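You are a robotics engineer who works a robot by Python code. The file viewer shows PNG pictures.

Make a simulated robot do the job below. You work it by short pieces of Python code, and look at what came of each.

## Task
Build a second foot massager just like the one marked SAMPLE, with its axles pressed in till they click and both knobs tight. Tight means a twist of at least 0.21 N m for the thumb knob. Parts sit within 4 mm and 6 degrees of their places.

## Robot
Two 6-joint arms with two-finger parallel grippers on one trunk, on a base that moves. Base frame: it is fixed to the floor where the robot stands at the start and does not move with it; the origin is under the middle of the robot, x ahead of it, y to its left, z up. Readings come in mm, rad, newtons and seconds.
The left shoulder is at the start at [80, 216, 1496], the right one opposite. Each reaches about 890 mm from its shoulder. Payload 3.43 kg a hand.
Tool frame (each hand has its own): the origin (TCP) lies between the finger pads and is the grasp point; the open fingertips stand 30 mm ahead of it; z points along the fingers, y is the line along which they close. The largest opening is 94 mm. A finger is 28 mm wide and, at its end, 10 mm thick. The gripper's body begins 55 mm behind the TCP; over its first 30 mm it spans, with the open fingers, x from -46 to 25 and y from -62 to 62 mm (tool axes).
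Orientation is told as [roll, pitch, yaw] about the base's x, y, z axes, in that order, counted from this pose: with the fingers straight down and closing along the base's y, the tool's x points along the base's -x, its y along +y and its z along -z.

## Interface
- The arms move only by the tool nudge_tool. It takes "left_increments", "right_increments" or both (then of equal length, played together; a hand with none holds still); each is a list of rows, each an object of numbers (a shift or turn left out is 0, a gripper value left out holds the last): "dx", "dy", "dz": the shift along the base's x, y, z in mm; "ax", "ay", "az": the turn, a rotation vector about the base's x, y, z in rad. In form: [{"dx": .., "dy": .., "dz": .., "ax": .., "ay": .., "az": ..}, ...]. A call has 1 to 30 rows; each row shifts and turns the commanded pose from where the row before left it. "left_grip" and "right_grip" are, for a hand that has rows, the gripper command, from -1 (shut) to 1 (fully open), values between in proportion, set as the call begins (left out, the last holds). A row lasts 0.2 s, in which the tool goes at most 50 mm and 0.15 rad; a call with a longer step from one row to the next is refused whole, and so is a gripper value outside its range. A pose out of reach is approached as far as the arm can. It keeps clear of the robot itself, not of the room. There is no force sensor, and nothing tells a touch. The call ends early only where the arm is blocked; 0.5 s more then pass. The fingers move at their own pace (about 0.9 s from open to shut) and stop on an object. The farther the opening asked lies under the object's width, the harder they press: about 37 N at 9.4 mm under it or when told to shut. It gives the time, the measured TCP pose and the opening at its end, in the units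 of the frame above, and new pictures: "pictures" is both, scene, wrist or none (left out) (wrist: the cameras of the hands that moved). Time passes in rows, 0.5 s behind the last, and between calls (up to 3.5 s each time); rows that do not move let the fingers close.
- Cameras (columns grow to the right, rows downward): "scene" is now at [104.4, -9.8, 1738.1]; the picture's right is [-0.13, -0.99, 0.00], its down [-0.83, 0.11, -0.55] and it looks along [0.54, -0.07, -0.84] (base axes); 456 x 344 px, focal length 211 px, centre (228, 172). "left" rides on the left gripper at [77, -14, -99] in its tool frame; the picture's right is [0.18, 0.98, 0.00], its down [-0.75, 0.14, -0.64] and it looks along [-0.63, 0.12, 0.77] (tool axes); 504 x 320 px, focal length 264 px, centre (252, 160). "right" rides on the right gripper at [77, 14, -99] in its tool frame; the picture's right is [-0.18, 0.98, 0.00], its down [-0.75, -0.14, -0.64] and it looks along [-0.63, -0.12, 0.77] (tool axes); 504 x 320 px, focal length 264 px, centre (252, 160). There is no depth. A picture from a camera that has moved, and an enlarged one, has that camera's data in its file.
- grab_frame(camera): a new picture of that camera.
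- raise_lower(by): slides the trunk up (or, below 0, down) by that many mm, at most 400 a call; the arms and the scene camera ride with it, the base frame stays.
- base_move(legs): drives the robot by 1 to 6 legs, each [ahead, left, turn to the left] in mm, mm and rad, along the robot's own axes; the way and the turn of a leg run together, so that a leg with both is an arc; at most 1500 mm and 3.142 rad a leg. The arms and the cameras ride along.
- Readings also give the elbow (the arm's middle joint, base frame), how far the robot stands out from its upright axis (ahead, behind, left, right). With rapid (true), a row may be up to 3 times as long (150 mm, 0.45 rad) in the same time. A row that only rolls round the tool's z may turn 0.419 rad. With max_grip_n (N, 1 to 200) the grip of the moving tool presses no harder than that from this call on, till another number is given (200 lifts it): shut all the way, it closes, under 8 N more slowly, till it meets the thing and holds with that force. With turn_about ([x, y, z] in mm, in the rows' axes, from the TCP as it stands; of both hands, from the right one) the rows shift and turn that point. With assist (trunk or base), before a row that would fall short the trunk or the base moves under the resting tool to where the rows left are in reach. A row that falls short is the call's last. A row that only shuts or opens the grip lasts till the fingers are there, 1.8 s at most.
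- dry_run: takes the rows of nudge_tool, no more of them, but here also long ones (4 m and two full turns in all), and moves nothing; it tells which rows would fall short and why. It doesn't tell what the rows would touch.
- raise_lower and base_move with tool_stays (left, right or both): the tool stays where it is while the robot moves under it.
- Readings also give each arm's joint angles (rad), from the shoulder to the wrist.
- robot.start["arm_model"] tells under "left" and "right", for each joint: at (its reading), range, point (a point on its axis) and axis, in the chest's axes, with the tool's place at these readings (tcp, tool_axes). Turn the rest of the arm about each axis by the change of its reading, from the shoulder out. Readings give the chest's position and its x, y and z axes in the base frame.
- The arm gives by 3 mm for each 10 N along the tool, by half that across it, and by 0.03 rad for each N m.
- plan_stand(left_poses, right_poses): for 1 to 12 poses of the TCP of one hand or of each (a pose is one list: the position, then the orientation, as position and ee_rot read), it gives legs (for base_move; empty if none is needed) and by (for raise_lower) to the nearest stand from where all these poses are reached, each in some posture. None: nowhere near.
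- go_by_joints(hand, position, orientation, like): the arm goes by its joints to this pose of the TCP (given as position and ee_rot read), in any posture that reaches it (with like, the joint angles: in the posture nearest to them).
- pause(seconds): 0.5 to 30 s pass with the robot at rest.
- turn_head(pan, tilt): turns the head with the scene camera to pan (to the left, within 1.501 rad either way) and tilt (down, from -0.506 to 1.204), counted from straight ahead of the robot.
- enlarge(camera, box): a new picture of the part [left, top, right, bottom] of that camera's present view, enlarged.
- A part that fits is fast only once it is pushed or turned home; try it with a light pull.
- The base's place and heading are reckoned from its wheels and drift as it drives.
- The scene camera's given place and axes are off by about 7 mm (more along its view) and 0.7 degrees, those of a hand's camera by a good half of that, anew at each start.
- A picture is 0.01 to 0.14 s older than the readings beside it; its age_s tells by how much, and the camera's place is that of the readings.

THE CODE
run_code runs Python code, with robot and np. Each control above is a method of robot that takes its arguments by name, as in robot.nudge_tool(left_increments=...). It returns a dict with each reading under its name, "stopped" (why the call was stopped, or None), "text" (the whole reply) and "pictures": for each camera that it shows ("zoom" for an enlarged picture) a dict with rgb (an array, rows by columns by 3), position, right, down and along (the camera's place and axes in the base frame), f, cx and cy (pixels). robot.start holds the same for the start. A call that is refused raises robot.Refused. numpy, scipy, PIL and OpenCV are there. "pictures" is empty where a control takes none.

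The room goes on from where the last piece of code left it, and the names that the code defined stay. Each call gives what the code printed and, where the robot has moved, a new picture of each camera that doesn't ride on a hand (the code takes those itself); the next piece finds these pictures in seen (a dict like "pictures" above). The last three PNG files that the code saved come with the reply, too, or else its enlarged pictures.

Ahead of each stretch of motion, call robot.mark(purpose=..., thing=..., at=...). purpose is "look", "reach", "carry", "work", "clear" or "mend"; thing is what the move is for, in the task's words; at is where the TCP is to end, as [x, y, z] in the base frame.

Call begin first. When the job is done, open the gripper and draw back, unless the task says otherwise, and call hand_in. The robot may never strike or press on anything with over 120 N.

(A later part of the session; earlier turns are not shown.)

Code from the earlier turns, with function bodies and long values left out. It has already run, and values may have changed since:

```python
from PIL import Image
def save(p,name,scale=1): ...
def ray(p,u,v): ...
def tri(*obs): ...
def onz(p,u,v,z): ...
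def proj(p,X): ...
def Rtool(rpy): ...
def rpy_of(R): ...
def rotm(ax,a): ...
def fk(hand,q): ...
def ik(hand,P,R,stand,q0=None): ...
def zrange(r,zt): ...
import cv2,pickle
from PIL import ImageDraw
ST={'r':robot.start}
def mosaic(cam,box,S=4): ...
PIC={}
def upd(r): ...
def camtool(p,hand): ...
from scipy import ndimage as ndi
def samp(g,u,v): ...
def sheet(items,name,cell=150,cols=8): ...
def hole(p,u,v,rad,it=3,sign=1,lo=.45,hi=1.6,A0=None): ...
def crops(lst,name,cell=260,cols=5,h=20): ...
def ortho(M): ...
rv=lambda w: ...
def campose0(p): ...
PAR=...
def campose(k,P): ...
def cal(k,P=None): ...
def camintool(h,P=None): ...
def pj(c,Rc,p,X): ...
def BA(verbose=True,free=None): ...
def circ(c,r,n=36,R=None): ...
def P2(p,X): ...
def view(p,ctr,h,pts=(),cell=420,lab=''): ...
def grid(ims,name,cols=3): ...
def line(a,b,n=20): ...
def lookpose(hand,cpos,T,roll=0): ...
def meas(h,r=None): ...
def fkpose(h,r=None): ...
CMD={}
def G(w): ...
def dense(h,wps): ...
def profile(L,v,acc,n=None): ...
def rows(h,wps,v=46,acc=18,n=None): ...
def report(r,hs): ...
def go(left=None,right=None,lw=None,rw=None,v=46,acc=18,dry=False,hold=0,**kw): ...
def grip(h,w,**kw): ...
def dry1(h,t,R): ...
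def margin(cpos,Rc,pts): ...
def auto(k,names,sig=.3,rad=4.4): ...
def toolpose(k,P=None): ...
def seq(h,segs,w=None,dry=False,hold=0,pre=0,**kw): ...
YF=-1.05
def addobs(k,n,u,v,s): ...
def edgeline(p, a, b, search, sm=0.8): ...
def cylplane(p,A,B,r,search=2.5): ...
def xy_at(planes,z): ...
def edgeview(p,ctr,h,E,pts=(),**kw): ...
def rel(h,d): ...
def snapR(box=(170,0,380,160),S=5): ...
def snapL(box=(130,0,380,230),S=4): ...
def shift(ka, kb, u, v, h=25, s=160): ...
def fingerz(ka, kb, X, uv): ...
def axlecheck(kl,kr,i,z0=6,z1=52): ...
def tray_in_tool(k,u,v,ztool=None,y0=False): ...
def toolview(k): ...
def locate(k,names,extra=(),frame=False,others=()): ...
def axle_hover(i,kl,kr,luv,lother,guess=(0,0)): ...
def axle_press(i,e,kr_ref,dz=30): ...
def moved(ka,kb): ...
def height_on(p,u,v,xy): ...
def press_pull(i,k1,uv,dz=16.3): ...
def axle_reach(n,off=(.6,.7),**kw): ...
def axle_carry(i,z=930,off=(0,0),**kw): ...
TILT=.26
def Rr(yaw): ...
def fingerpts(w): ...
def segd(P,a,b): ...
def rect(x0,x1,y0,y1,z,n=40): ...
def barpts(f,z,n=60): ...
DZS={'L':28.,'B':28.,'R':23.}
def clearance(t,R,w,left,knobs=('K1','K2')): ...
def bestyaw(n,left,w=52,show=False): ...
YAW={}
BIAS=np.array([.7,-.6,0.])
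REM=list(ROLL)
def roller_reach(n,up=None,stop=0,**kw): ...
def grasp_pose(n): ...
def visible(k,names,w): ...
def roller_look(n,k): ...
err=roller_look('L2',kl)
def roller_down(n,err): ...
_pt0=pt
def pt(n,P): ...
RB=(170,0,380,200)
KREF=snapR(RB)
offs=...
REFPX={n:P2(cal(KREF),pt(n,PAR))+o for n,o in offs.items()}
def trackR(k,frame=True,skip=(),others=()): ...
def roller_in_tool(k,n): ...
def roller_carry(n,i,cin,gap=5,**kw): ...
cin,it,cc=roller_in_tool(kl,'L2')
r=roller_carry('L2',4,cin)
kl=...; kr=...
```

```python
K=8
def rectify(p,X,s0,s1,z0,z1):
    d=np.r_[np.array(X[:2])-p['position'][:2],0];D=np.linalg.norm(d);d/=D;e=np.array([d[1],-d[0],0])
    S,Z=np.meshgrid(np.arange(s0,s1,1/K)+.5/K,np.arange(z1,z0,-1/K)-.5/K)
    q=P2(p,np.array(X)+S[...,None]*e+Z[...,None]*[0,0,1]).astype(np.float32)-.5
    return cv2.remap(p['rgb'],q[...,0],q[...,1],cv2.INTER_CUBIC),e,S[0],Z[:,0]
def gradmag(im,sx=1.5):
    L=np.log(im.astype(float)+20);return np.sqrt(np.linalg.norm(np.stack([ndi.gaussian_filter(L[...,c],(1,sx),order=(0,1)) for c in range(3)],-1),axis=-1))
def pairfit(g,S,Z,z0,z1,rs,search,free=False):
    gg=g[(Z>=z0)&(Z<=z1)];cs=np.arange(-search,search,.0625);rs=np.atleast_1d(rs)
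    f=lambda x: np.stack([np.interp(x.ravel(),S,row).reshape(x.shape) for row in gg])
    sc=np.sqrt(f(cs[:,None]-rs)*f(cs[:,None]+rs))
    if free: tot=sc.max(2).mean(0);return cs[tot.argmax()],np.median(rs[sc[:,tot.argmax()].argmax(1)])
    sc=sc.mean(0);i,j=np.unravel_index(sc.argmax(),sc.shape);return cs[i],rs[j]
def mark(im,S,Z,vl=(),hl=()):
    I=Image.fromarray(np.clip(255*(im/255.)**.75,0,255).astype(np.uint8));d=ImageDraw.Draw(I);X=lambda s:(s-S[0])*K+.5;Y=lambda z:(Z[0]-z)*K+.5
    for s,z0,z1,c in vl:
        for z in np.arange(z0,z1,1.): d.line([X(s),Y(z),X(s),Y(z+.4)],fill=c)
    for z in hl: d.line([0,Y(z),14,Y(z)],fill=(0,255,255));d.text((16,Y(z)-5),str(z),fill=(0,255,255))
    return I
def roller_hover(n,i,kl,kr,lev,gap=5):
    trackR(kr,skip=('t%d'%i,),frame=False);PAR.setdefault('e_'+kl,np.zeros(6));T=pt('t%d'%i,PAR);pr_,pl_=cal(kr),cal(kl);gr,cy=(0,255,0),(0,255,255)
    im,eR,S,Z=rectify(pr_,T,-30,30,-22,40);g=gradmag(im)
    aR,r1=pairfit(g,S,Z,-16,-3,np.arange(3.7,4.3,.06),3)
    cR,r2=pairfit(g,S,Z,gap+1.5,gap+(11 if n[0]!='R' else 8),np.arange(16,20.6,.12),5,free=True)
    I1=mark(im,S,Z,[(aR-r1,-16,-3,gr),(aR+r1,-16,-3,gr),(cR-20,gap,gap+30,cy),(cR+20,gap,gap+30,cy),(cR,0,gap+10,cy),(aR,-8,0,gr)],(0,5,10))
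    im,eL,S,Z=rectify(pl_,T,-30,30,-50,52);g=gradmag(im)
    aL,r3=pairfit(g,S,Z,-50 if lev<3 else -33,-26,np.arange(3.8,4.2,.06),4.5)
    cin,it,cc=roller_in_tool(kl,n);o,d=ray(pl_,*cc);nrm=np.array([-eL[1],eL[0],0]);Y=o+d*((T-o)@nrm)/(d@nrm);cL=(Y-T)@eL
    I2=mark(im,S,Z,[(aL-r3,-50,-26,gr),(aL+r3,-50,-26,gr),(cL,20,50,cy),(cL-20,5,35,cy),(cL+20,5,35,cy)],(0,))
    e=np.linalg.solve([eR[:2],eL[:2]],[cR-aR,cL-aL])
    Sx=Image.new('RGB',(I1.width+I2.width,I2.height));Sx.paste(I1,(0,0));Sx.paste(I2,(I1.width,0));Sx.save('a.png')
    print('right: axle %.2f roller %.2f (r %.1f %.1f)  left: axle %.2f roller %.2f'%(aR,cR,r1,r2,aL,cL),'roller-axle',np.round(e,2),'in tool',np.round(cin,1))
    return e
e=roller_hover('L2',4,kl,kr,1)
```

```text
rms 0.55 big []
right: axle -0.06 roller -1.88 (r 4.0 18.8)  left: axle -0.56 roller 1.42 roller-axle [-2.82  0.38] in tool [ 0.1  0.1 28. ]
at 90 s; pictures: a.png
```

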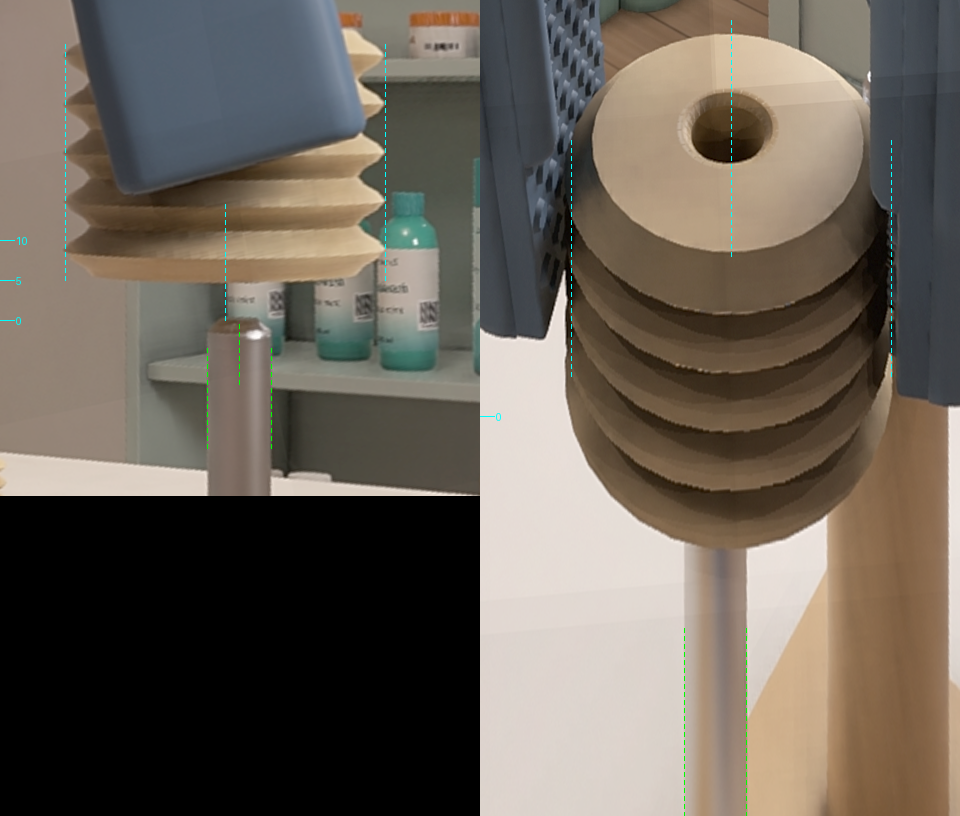

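```python
def roller_thread(n,i,e,kr,gap=5,depth=9):
    c=rel('left',[-e[0],-e[1],-gap-depth]);robot.mark(purpose='carry',thing={'L':'light','R':'red','B':'brown'}[n[0]]+' roller onto axle %d'%i,at=list(c))
    f0=fkpose('left')[0];seq('left',[([(c+[0,0,depth+gap-2],None),(c,None)],3.5,3)])
    k=snapR(RB);used=trackR(k,skip=('t%d'%i,),frame=False);T=pt('t%d'%i,PAR)
    a,_,S,Z=rectify(cal(kr),T,-30,30,-22,40);b,_,_,_=rectify(cal(k),T,-30,30,-22,40)
    tp=a[(Z>gap-1)&(Z<gap+16)][:,40:-40];M=cv2.matchTemplate(b,tp,cv2.TM_CCOEFF_NORMED);j,ii=np.unravel_index(M.argmax(),M.shape);dz=(np.argmax(Z<gap+16)-j)/K
    print('roller went',dz,'sideways',(ii-40)/K,'match',round(float(M.max()),2),'fk',np.round(fkpose('left')[0]-f0,1),'frame px',np.round(shift(kr,k,*REFPX['s2'],15,20)[0],1),np.round(shift(kr,k,*REFPX['s1'],15,20)[0],1))
    Sx=Image.new('RGB',(960,496));Sx.paste(mark(a,S,Z,(),(0,)),(0,0));Sx.paste(mark(b,S,Z,(),(0,-depth)),(480,0));Sx.save('b.png')
    return dz<-(gap+depth)+2.5
ok=roller_thread('L2',4,(-2.5,.55),kr);print(ok)
```

```text
left t 91.0 cmd [ 559.8 -437.   960.5] meas-cmd [ 1.  -2.8 -0.1] fk-cmd [ 1.  -2.2  0.9] rot [ 1.  3. -1.] w 38.6 chest z 1426.3 q [-0.686, 0.3, 0.0, 1.602, -0.04, -1.646, 0.157]
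rms 0.45 big []
roller went -14.375 sideways 2.875 match 0.72 fk [  1.6  -0.8 -14.5] frame px [-0.3 -0.1] [-0.1 -0.1]
True
at 91 s; pictures: scene, b.png
```

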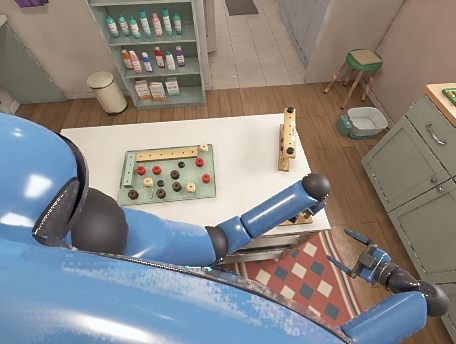

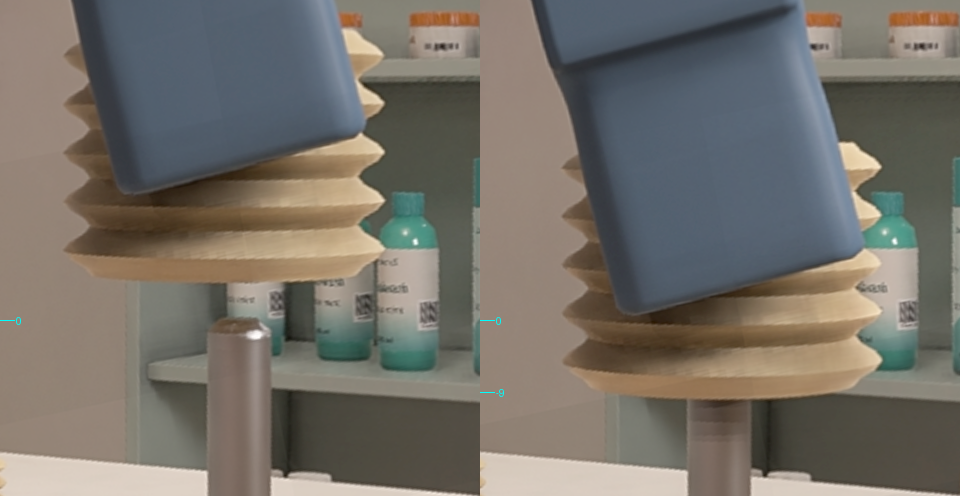

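```python
def roller_lower(n,i,lev):
    zt=PAR['frame'][3]+30*(lev-1)+15+DZS[n[0]]*np.cos(TILT)+2.0;zt=max(zt,904 if i==1 else 891)
    c=CMD['left'][0].copy();c[2]=zt;nm={'L':'light','R':'red','B':'brown'}[n[0]]+' roller'
    robot.mark(purpose='carry',thing=nm+' onto axle %d'%i,at=list(c))
    seq('left',[([(c,None)],13,7)]);dz=fkpose('left')[0][2]-c[2]
    if dz>4: print('NOT FREE',dz);return False
    robot.mark(purpose='clear',thing=nm,at=list(c));grip('left',52);REM.remove(n);return True
def roller_reach(n,**kw):
    p,Rc=CMD['left'];t,R=grasp_pose(n);c=t-BIAS+[0,0,40];zt=976
    robot.mark(purpose='reach',thing={'L':'light','R':'red','B':'brown'}[n[0]]+' roller',at=list(c))
    a=np.array([p[0]+60,p[1]+20,zt+6]);b=c+[0,0,22];m=.5*(a+b)+[0,0,14]
    sh=np.array([375,33]);rad=np.linalg.norm(m[:2]-sh)
    if rad<390: m[:2]=sh+(m[:2]-sh)*390/rad
    return seq('left',[([([p[0],p[1],zt],None)],32,18),([(a,Rr(YF)),(m,Rr((YF+YAW[n])/2)),(b,R)],46,15),([(c,None)],12,9)],**kw)
if roller_lower('L2',4,1):
    kr=snapR(RB);save(PIC[kr],'c.png')
    b=bestyaw('B3',REM);print(b);YAW['B3']=b[1]
    r=roller_reach('B3')
    if r: kl=snapL((0,0,504,240),3);err=roller_look('B3',kl);save(PIC[kl],'b.png')
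```

```text
left t 92.9 cmd [ 559.8 -437.   891. ] meas-cmd [-0.6 -3.1  0.5] fk-cmd [ 1.  -2.6  2.3] rot [-1.  2. -1.] w 38.6 chest z 1426.3 q [-0.686, 0.278, 0.0, 1.419, -0.04, -1.44, 0.166]
left t 93.6 cmd [ 559.8 -437.   891. ] meas-cmd [-0.4 -3.2  0.6] fk-cmd [ 0.9 -2.1  1.6] rot [1. 5. 1.] w 51.5 chest z 1426.3 q [-0.686, 0.278, 0.0, 1.417, -0.04, -1.44, 0.166]
(np.float64(6.7), -0.6, 7.1, 1.49)
left t 98.7 cmd [812.1  66.9 888.1] meas-cmd [-0.3 -0.5 -0.7] fk-cmd [-0.3 -0.1  0.2] rot [-2.  0.  1.] w 51.5 chest z 1426.3 q [0.691, 0.113, 0.0, 1.623, 0.182, -1.546, -0.749]
rms 0.58 big []
['L3', 'R2', 'R4', 'b2', 'b3', 'b5', 'b6'] roller [818.8  62.3] moved [0.1 0.1] true-cmd [-0.2 -0.2 -0.1]
at 99 s; pictures: scene, c.png, a.png, b.png
```

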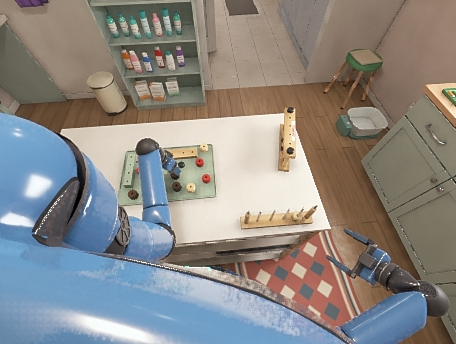

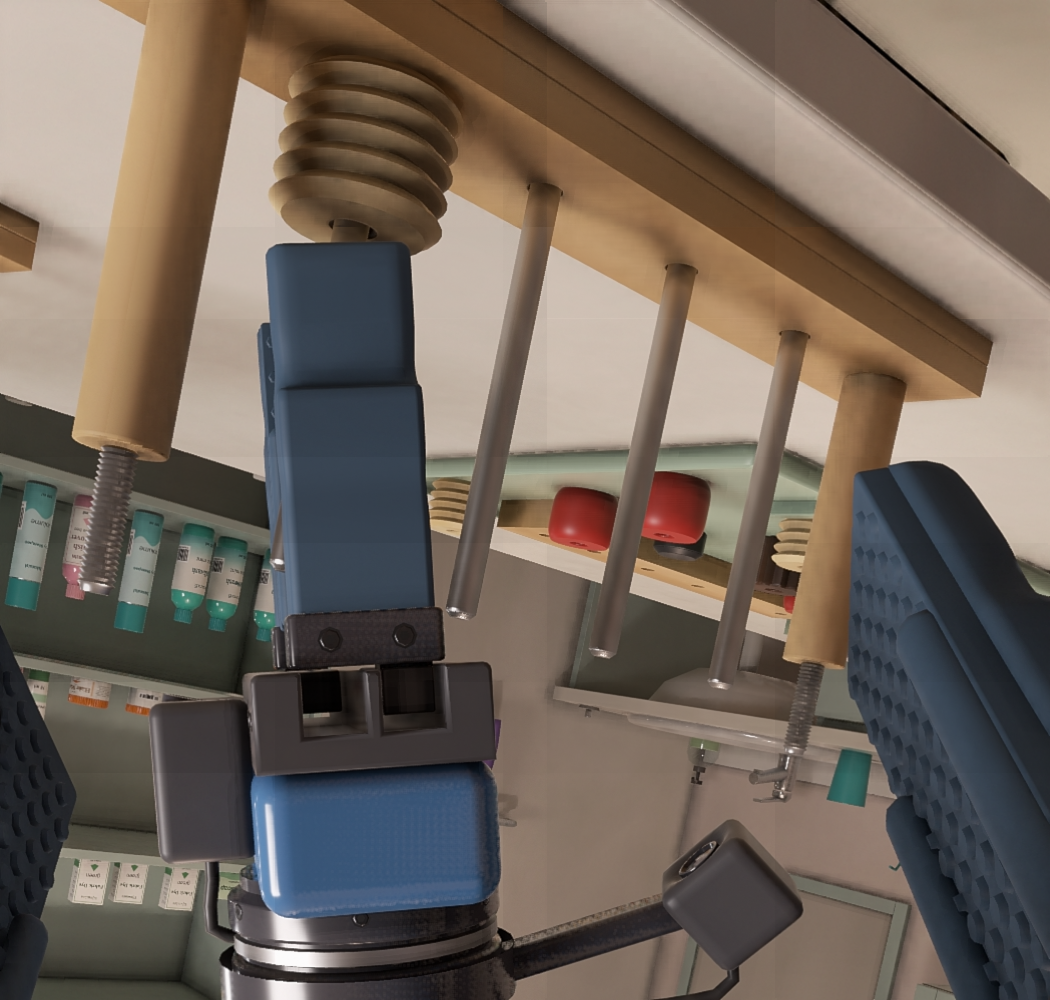

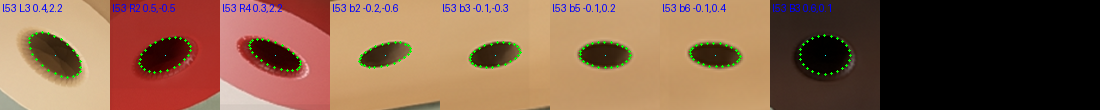

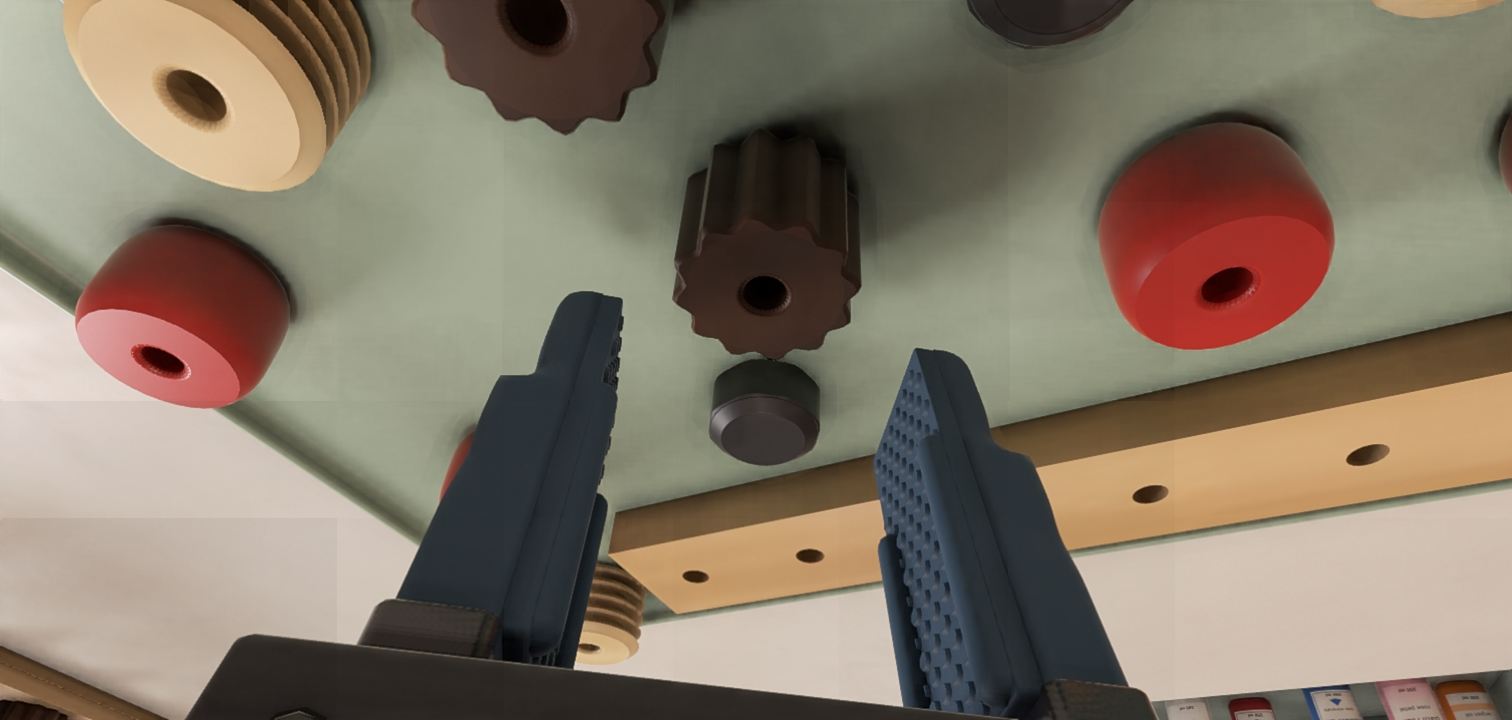

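```python
FB=np.array([2.3,-.5,0.])
def roller_carry(n,i,cin,gap=5,**kw):
    p,Rc=CMD['left'];R=Rr(YF);T=pt('t%d'%i,PAR);c=T+[0,0,gap+15]-R@[cin[0],0,cin[2]]-BIAS+FB
    robot.mark(purpose='carry',thing={'L':'light','R':'red','B':'brown'}[n[0]]+' roller onto axle %d'%i,at=list(c))
    a=p+[0,0,50];b=c+[75,15 if i>1 else 5,14];m=.5*(a+b);m[2]=min(b[2]-8,a[2]+65)
    sh=np.array([375,33]);rad=np.linalg.norm(m[:2]-sh)
    if rad<400: m[:2]=sh+(m[:2]-sh)*400/rad
    return seq('left',[([(a,None)],25,18),([(m,Rr((YF+YAW[n])/2)),(b,R),(c+[0,0,13],R)],46,15),([(c,None)],6,5)],**kw)
def roller_hover(n,i,kl,kr,lev,gap=5):
    trackR(kr,skip=('t%d'%i,),frame=False);PAR.setdefault('e_'+kl,np.zeros(6));T=pt('t%d'%i,PAR);pr_,pl_=cal(kr),cal(kl);gr,cy,mg=(0,255,0),(0,255,255),(255,0,255)
    im,eR,S,Z=rectify(pr_,T,-30,30,-22,40);g=gradmag(im)
    aR,r1=pairfit(g,S,Z,-16,-3,np.arange(3.7,4.3,.06),3)
    cR,r2=pairfit(g,S,Z,gap+1.5,gap+(10 if n[0]!='R' else 8),np.arange(16,20.6,.12),5,free=n[0]!='B')
    I1=mark(im,S,Z,[(aR-r1,-16,-3,gr),(aR+r1,-16,-3,gr),(cR-20,gap,gap+30,cy),(cR+20,gap,gap+30,cy),(cR,0,gap+10,cy),(aR,-8,0,gr)],(0,5,10))
    im,eL,S,Z=rectify(pl_,T,-30,30,-50,52);g=gradmag(im)
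    aL,r3=pairfit(g,S,Z,-50 if lev<3 else -42,-26,np.arange(3.8,4.2,.06),4.5)
    cin,it,cc=roller_in_tool(kl,n);o,d=ray(pl_,*cc);nrm=np.array([-eL[1],eL[0],0]);Y=o+d*((T-o)@nrm)/(d@nrm);cH=(Y-T)@eL
    cS,_=pairfit(g,S,Z,-9,4,np.arange(9,20.8,.12),5,free=True);cL=cH if n[0]=='B' else cS
    I2=mark(im,S,Z,[(aL-r3,-50,-26,gr),(aL+r3,-50,-26,gr),(cH,20,50,mg),(cL,-20,20,cy),(cL-20,-3,35,cy),(cL+20,-3,35,cy)],(0,))
    e=np.linalg.solve([eR[:2],eL[:2]],[cR-aR,cL-aL])
    Sx=Image.new('RGB',(I1.width+I2.width,I2.height));Sx.paste(I1,(0,0));Sx.paste(I2,(I1.width,0));Sx.save('a.png')
    print('right: axle %.2f roller %.2f (r %.1f %.1f)  left: axle %.2f roller hole %.2f outline %.2f'%(aR,cR,r1,r2,aL,cH,cS),'roller-axle',np.round(e,2),'in tool',np.round(cin,1),'eR',np.round(eR[:2],2),'eL',np.round(eL[:2],2))
    return e
def pick_and_hover(n,i,lev,err):
    global kl,kr,e
    if not roller_down(n,err): return
    k=snapL((190,90,320,200),4);cin,it,cc=roller_in_tool(k,n);print('in tool',np.round(cin,1))
    if not 35<ST['r']['left_gripper_width']<42 or np.abs(cin[:2]).max()>5: print('GRIP?');save(PIC[k],'b.png');return
    if roller_carry(n,i,cin):
        kl=snapL((130,0,380,230),4);kr=snapR(RB);e=roller_hover(n,i,kl,kr,lev)
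pick_and_hover('B3',3,1,err)
```

```text
left t 100.4 cmd [813.1  66.5 848.1] meas-cmd [-0.8 -1.8 -0.1] fk-cmd [ 1.3 -1.4  2.5] rot [-2. -2.  2.] w 51.5 chest z 1426.3 q [0.686, 0.119, 0.0, 1.497, 0.183, -1.424, -0.764]
left t 101.1 cmd [813.1  66.5 848.1] meas-cmd [-0.7 -1.9 -0.6] fk-cmd [ 0.7 -2.4  1.5] rot [-1. -0.  2.] w 38.3 chest z 1426.3 q [0.684, 0.119, 0.0, 1.494, 0.183, -1.424, -0.764]
in tool [ 0.5 -0.2 27.9]
left t 106.3 cmd [ 560.8 -383.2  974.5] meas-cmd [ 1.9 -1.8 -0.1] fk-cmd [ 1.5 -1.6  1.3] rot [-3. -2.  3.] w 38.3 chest z 1426.3 q [-0.637, 0.175, 0.0, 1.822, -0.031, -1.735, 0.108]
rms 0.85 big []
right: axle 0.00 roller 0.56 (r 3.9 19.5)  left: axle 0.31 roller hole -0.76 outline -2.19 roller-axle [1.17 0.24] in tool [ 0.2 -0.  28. ] eR [ 0.64 -0.77] eL [-0.8  -0.61]
at 106 s; pictures: scene, a.png
```

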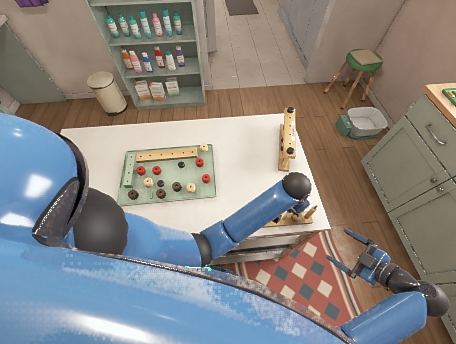

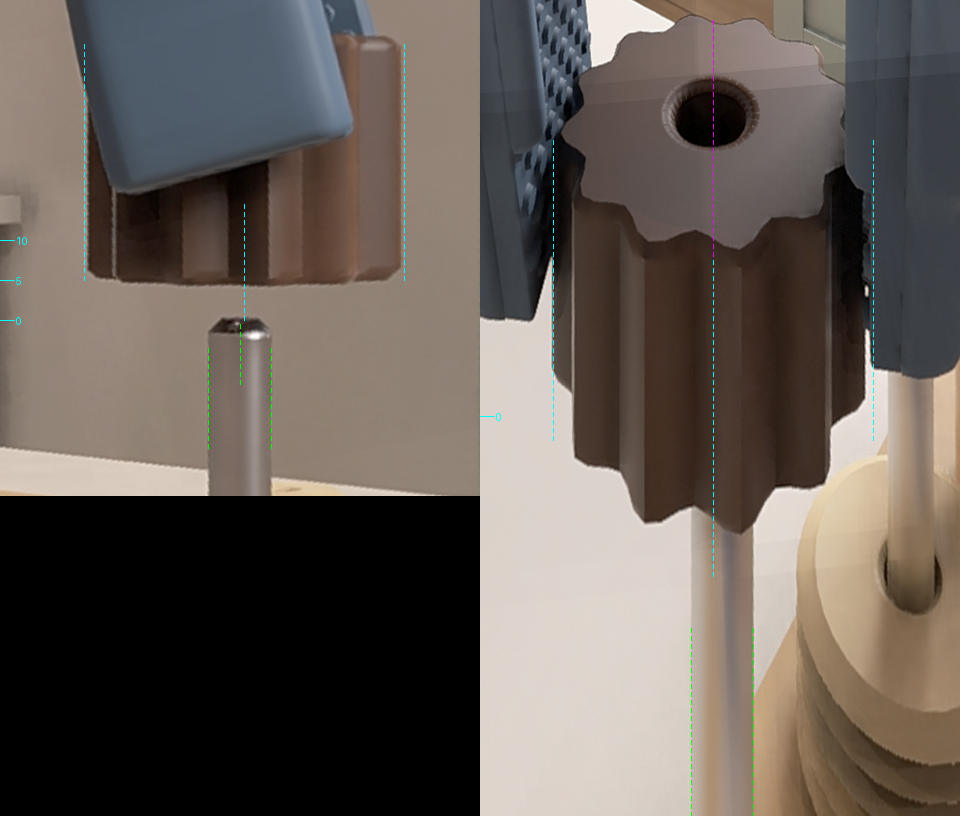

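```python
def place_and_next(n,i,lev,e,nxt):
    global kl,err
    if not roller_thread(n,i,e,kr): print('CAUGHT?');return False
    if not roller_lower(n,i,lev): return False
    if nxt is None: return True
    b=bestyaw(nxt,REM);print(nxt,b[1:]);YAW[nxt]=b[1]
    if not roller_reach(nxt): return False
    kl=snapL((0,0,504,240),3);err=roller_look(nxt,kl)
    k=snapR(RB);print(len(trackR(k)),np.round(PAR['frame'],3))
    A=Image.fromarray(PIC[kl]['rgb']).resize((756,360),Image.LANCZOS);B=Image.fromarray(PIC[k]['rgb'][:800]).resize((525,400),Image.LANCZOS).rotate(180);Sx=Image.new('RGB',(1281,400));Sx.paste(A,(0,0));Sx.paste(B,(756,0));Sx.save('c.png')
    return True
place_and_next('B3',3,1,(1.4,.4),'B4')
```

```text
left t 107.9 cmd [ 559.4 -383.6  960.5] meas-cmd [ 1.7 -0.6 -0.8] fk-cmd [ 1.1 -1.5  0.6] rot [-3. -2.  3.] w 38.3 chest z 1426.3 q [-0.641, 0.162, 0.0, 1.791, -0.031, -1.691, 0.113]
rms 0.84 big []
roller went -15.375 sideways -0.75 match 0.98 fk [ -1.8  -0.2 -14.7] frame px [ 0.2 -0. ] [ 0. -0.]
left t 109.6 cmd [ 559.4 -383.6  891. ] meas-cmd [ 0.3 -1.2 -1. ] fk-cmd [ 1.3 -1.9 -0. ] rot [-3. -2.  3.] w 38.3 chest z 1426.3 q [-0.642, 0.133, 0.0, 1.606, -0.033, -1.478, 0.122]
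left t 110.4 cmd [ 559.4 -383.6  891. ] meas-cmd [ 1.6 -1.3  0.5] fk-cmd [ 1.1 -1.7  0.3] rot [-3. -2.  3.] w 51.7 chest z 1426.3 q [-0.642, 0.133, 0.0, 1.607, -0.033, -1.48, 0.122]
B4 (-0.9, 9.0, 1.66)
left t 115.4 cmd [749.8  58.  888.1] meas-cmd [ 0.8 -1.3 -0.3] fk-cmd [ 0.1 -1.4 -0.5] rot [2. 1. 1.] w 51.7 chest z 1426.3 q [0.716, -0.023, 0.0, 1.78, 0.229, -1.635, -1.058]
rms 0.48 big []
['R2', 'R3', 'b3', 'b4'] roller [755.   51.7] moved [ 0. -0.] true-cmd [ 0.6 -1.1 -1.1]
rms 0.52 big []
8 [ 562.301 -362.308   -1.582  818.997]
at 115 s; pictures: scene, b.png, a.png, c.png
```

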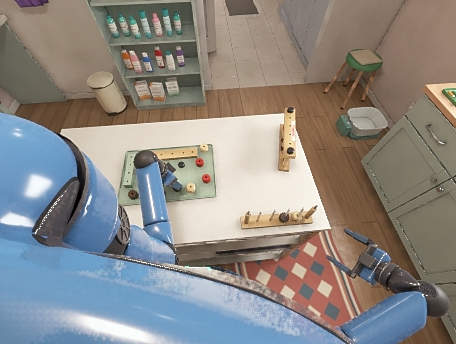

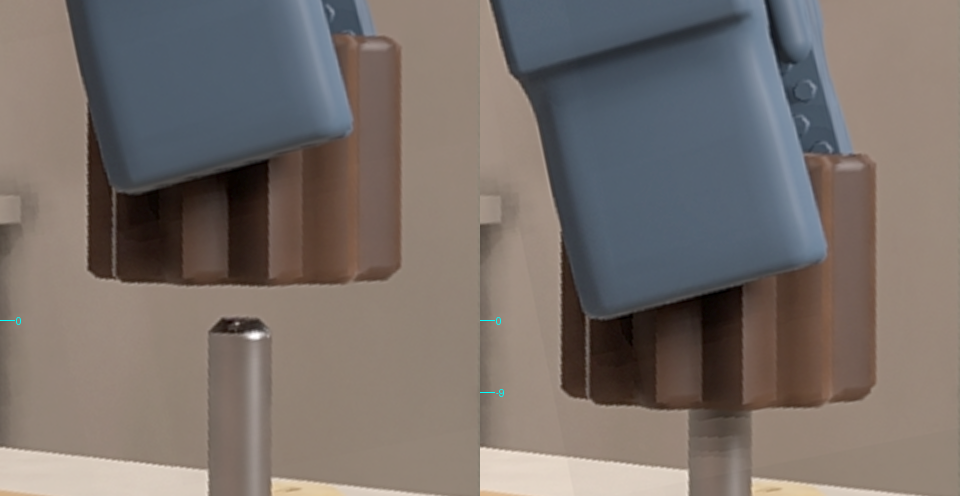

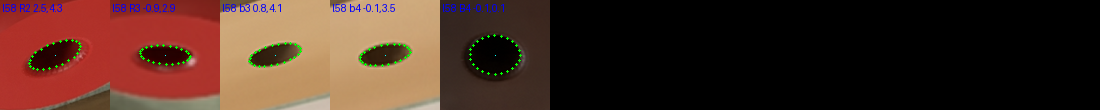

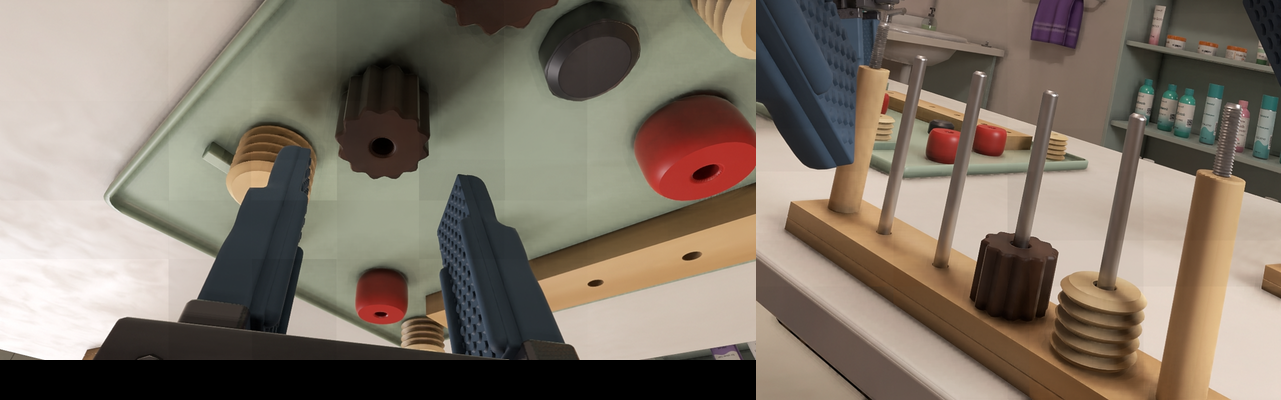

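```python
FB=np.array([1.9,-.6,0.])
pick_and_hover('B4',2,1,err)
```

```text
left t 116.8 cmd [749.9  58.4 848.6] meas-cmd [ 0.9 -1.5 -1.1] fk-cmd [ 1.6 -1.6 -0.3] rot [2. 1. 1.] w 51.7 chest z 1426.3 q [0.716, -0.021, 0.0, 1.655, 0.229, -1.513, -1.084]
left t 117.5 cmd [749.9  58.4 848.6] meas-cmd [ 1.  -1.5 -1.5] fk-cmd [ 2.  -1.5 -0.2] rot [2. 1. 1.] w 38.8 chest z 1426.3 q [0.716, -0.021, 0.0, 1.655, 0.229, -1.511, -1.084]
in tool [-1.2  0.5 28.3]
left t 122.2 cmd [ 559.6 -328.   974.5] meas-cmd [ 1.2 -2.2 -0.7] fk-cmd [ 1.5 -2.2  0.7] rot [-1. -0.  2.] w 38.8 chest z 1426.3 q [-0.579, 0.045, 0.0, 1.983, -0.016, -1.768, 0.054]
rms 0.75 big []
right: axle 0.25 roller -0.69 (r 4.1 19.4)  left: axle -1.19 roller hole -0.50 outline 0.38 roller-axle [-1.06  0.26] in tool [-2.1  0.1 28.6] eR [ 0.72 -0.7 ] eL [-0.8  -0.61]
at 122 s; pictures: scene, a.png
```

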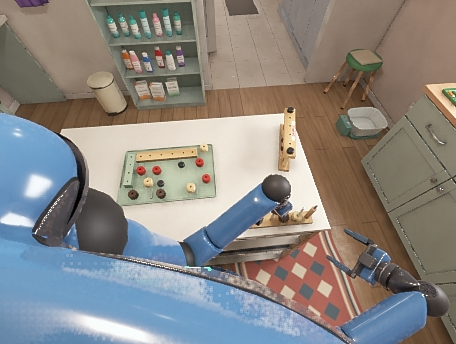

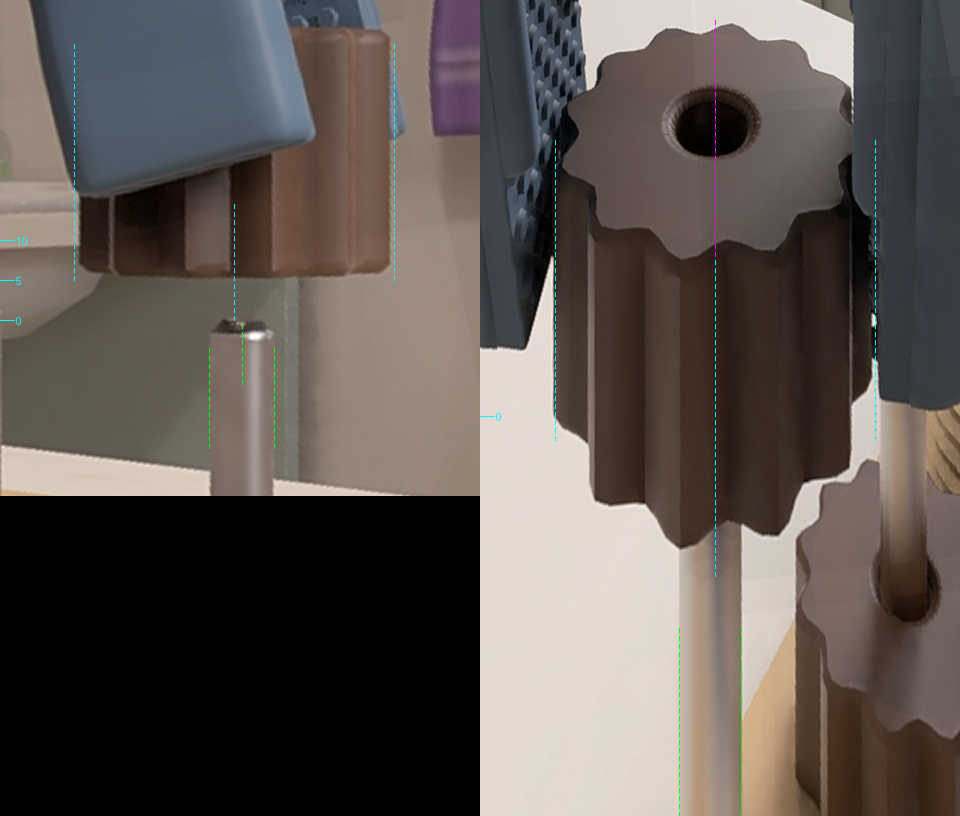

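```python
place_and_next('B4',2,1,(-.75,.55),'L1')
```

```text
left t 123.5 cmd [ 560.4 -328.6  960.5] meas-cmd [ 0.8 -2.2 -0.4] fk-cmd [ 0.9 -1.7  0.3] rot [-1. -0.  2.] w 38.8 chest z 1426.3 q [-0.578, 0.033, 0.0, 1.95, -0.014, -1.723, 0.054]
rms 0.53 big []
roller went -15.0 sideways 0.375 match 0.88 fk [  0.2  -0.1 -14.3] frame px [ 0.  -0.1] [-0.  0.]
left t 125.4 cmd [ 560.4 -328.6  891. ] meas-cmd [ 0.9 -0.7 -0.9] fk-cmd [ 1.2 -0.5  0.4] rot [-1. -0.  2.] w 38.8 chest z 1426.3 q [-0.576, -0.005, 0.0, 1.772, -0.014, -1.508, 0.056]
left t 126.1 cmd [ 560.4 -328.6  891. ] meas-cmd [ 0.6 -1.8  0.5] fk-cmd [ 1.6 -1.   1.5] rot [-1. -0.  2.] w 51.7 chest z 1426.3 q [-0.576, -0.003, 0.0, 1.773, -0.014, -1.51, 0.056]
L1 (-1.4, 7.9, 1.27)
left t 131.4 cmd [787.6 189.7 888.1] meas-cmd [1.3 0.8 0.1] fk-cmd [1.8 1.2 0.7] rot [-2.  3. -1.] w 51.7 chest z 1426.3 q [1.007, 0.281, 0.0, 1.401, 0.251, -1.759, -1.841]
rms 0.55 big []
['R1', 'b2', 'b3'] roller [789.6 181.1] moved [ 0.1 -0.9] true-cmd [ 2.   1.6 -0.2]
rms 0.5 big []
7 [ 562.058 -362.091   -1.585  818.997]
at 131 s; pictures: scene, b.png, a.png, c.png
```

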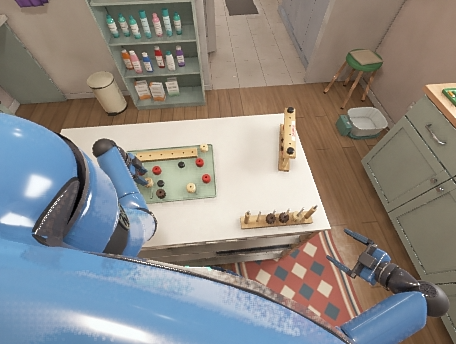

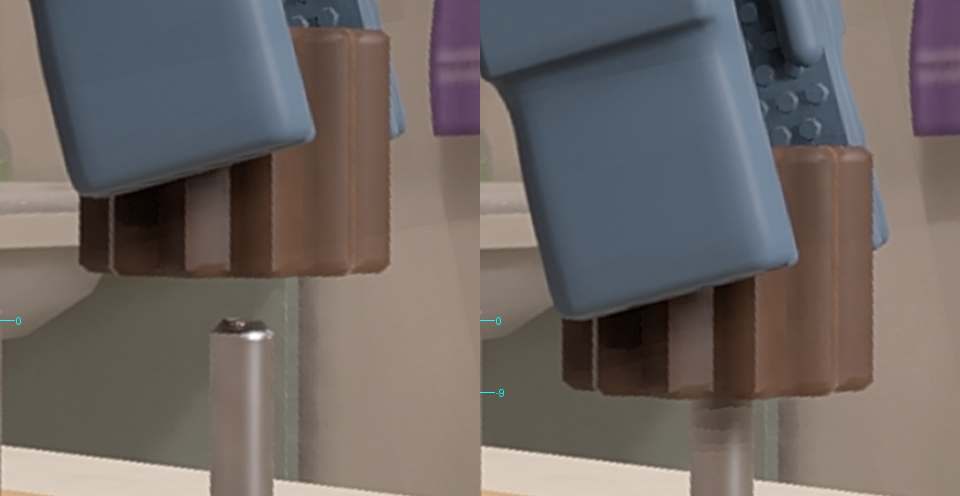

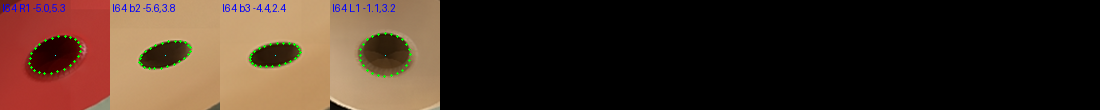

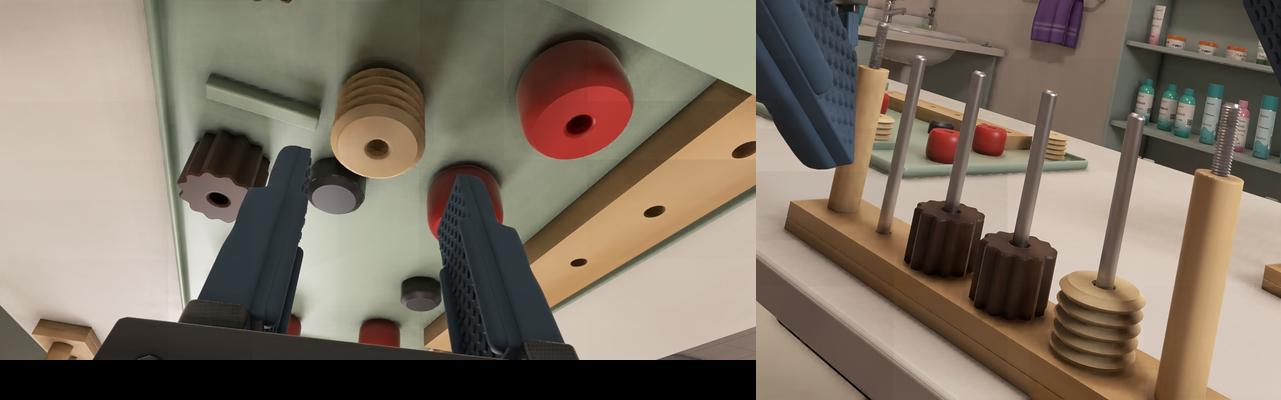

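```python
pick_and_hover('L1',1,1,err)
```

```text
left t 133.0 cmd [786.4 186.6 848.2] meas-cmd [ 2.2 -0.3  0.7] fk-cmd [ 3.2 -0.3  1.8] rot [-0.  3. -3.] w 51.7 chest z 1426.3 q [0.998, 0.283, 0.0, 1.276, 0.248, -1.637, -1.864]
left t 134.0 cmd [786.4 186.6 848.2] meas-cmd [ 3.2 -1.3  2.2] fk-cmd [ 2.9 -0.4  2.5] rot [-0.  3. -1.] w 38.0 chest z 1426.3 q [0.998, 0.283, 0.0, 1.278, 0.248, -1.641, -1.864]
in tool [ 2.2 -0.1 27.4]
left t 139.3 cmd [ 562.  -276.8  974.5] meas-cmd [ 0.8 -1.3 -1.1] fk-cmd [ 1.2 -1.5  0.5] rot [-3.  2.  2.] w 38.0 chest z 1426.3 q [-0.496, -0.075, 0.0, 2.115, 0.01, -1.778, -0.021]
rms 0.99 big []
right: axle 0.12 roller 1.50 (r 4.2 18.5)  left: axle -0.69 roller hole 0.18 outline -0.31 roller-axle [ 0.62 -1.42] in tool [ 2.3 -0.3 27.4] eR [ 0.78 -0.63] eL [-0.79 -0.61]
at 139 s; pictures: scene, a.png
```

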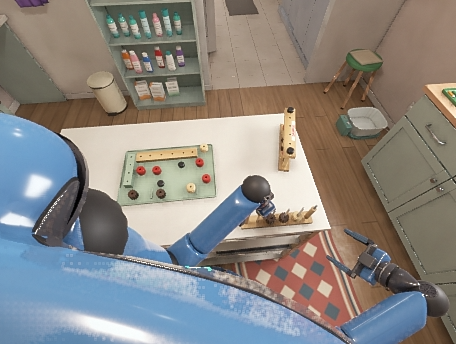

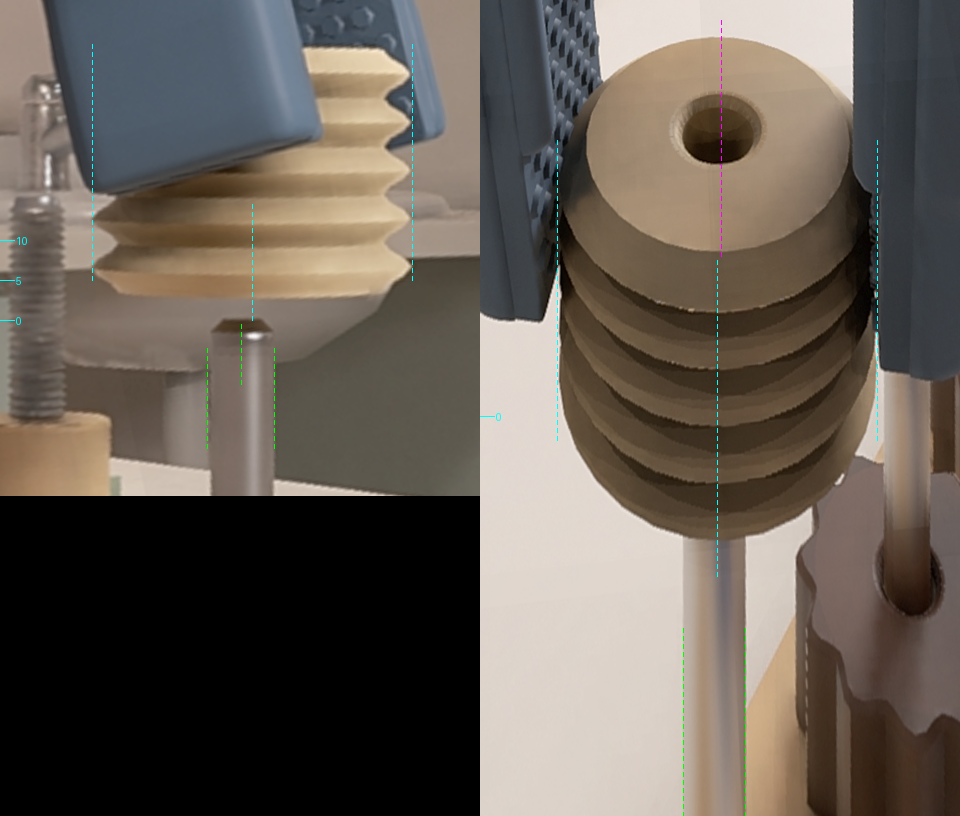

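```python
def roller_lower(n,i,lev):
    zt=PAR['frame'][3]+30*(lev-1)+15+DZS[n[0]]*np.cos(TILT)+3.0;zt=max(zt,910 if i==1 else 891)
    c=CMD['left'][0].copy();c[2]=zt;nm={'L':'light','R':'red','B':'brown'}[n[0]]+' roller'
    robot.mark(purpose='carry',thing=nm+' onto axle %d'%i,at=list(c))
    seq('left',[([(c,None)],13,7)]);dz=fkpose('left')[0][2]-c[2]
    if dz>4: print('NOT FREE',dz);return False
    robot.mark(purpose='clear',thing=nm,at=list(c));grip('left',52);REM.remove(n);return True
place_and_next('L1',1,1,(.55,-1.3),'R4')
```

```text
left t 140.6 cmd [ 561.4 -275.5  960.5] meas-cmd [ 1.5 -2.4 -1.6] fk-cmd [ 1.9 -1.6  0.2] rot [-3.  2.  2.] w 38.0 chest z 1426.3 q [-0.494, -0.091, 0.0, 2.084, 0.01, -1.731, -0.023]
rms 0.99 big []
roller went -14.75 sideways -0.875 match 0.82 fk [  0.1   1.2 -14.3] frame px [0. 0.] [ 0.9 -0.2]
left t 142.2 cmd [ 561.4 -275.5  910. ] meas-cmd [ 1.9 -0.5 -0.8] fk-cmd [ 1.6 -1.2  2. ] rot [-4.  3.  2.] w 37.7 chest z 1426.3 q [-0.492, -0.124, 0.0, 1.96, 0.012, -1.573, -0.026]
left t 143.0 cmd [ 561.4 -275.5  910. ] meas-cmd [ 2.1 -0.4 -1.1] fk-cmd [ 2.1 -0.5  1.2] rot [-3.  2.  2.] w 51.9 chest z 1426.3 q [-0.492, -0.124, 0.0, 1.958, 0.01, -1.573, -0.026]
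R4 (-1.2, 8.1, 1.5)
left t 146.9 cmd [781.3 -75.7 883.2] meas-cmd [ 0.4 -2.7 -0.5] fk-cmd [ 0.3 -1.8  1. ] rot [0. 2. 3.] w 51.9 chest z 1426.3 q [0.37, 0.096, 0.0, 1.632, 0.222, -1.595, -1.018]
rms 0.43 big []
['L4', 'R3'] roller [784.3 -82.7] moved [ 0.2 -0.9] true-cmd [-0.1 -1.8 -0.1]
rms 0.38 big []
6 [ 562.163 -362.066   -1.584  818.997]
at 147 s; pictures: scene, b.png, a.png, c.png
```

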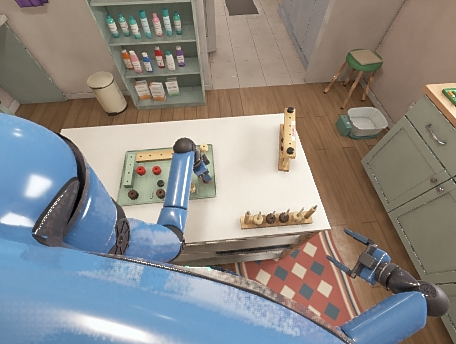

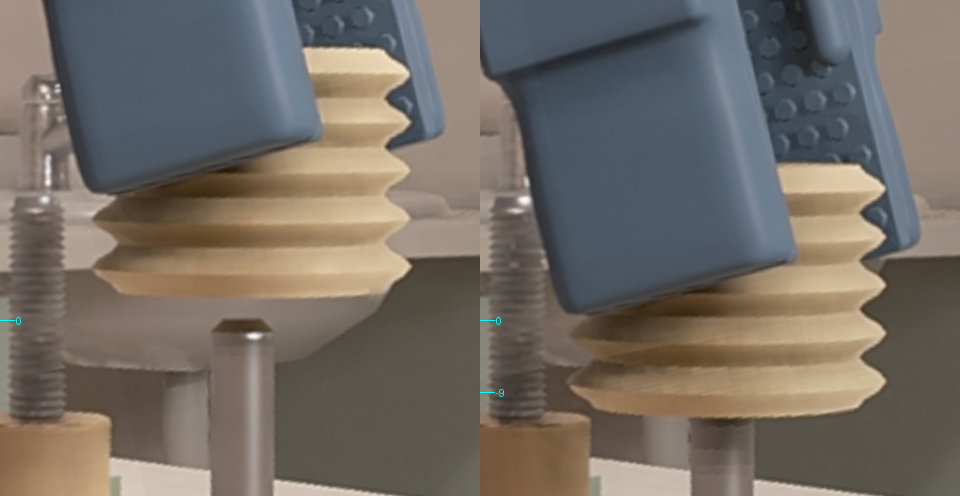

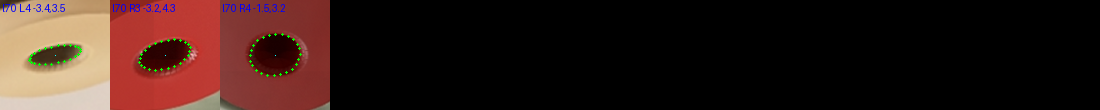

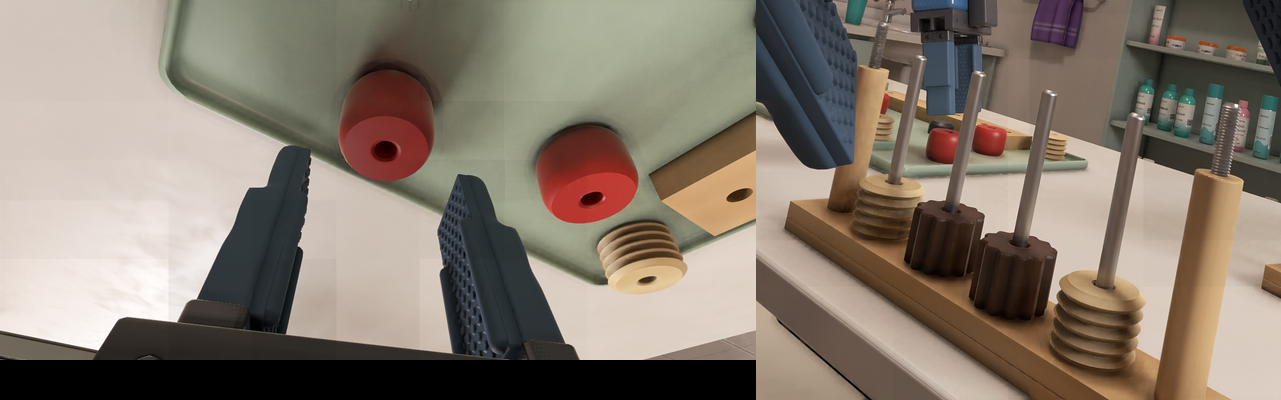

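```python
pick_and_hover('R4',4,2,err)
```

```text
left t 148.6 cmd [782.3 -75.3 843.3] meas-cmd [ 0.1 -2.4  0.6] fk-cmd [ 1.2 -1.7  2. ] rot [0. 2. 3.] w 51.9 chest z 1426.3 q [0.372, 0.103, 0.0, 1.501, 0.223, -1.473, -1.047]
left t 149.3 cmd [782.3 -75.3 843.3] meas-cmd [ 0.2 -2.4  0.1] fk-cmd [ 0.8 -1.6  1.2] rot [0. 2. 3.] w 38.5 chest z 1426.3 q [0.372, 0.103, 0.0, 1.499, 0.223, -1.473, -1.047]
in tool [-0.9  0.2 23.2]
left t 154.0 cmd [ 558.9 -437.2  969.6] meas-cmd [ 1.3 -0.4 -1.1] fk-cmd [ 0.5 -0.1 -0.2] rot [ 3.  1. -2.] w 38.5 chest z 1426.3 q [-0.688, 0.3, 0.0, 1.628, -0.042, -1.674, 0.155]
rms 0.39 big []
right: axle 0.06 roller -1.44 (r 4.0 19.4)  left: axle -1.88 roller hole -1.80 outline -2.25 roller-axle [-0.58  1.4 ] in tool [-0.9  0.1 23.2] eR [ 0.53 -0.85] eL [-0.8 -0.6]
at 154 s; pictures: scene, a.png
```

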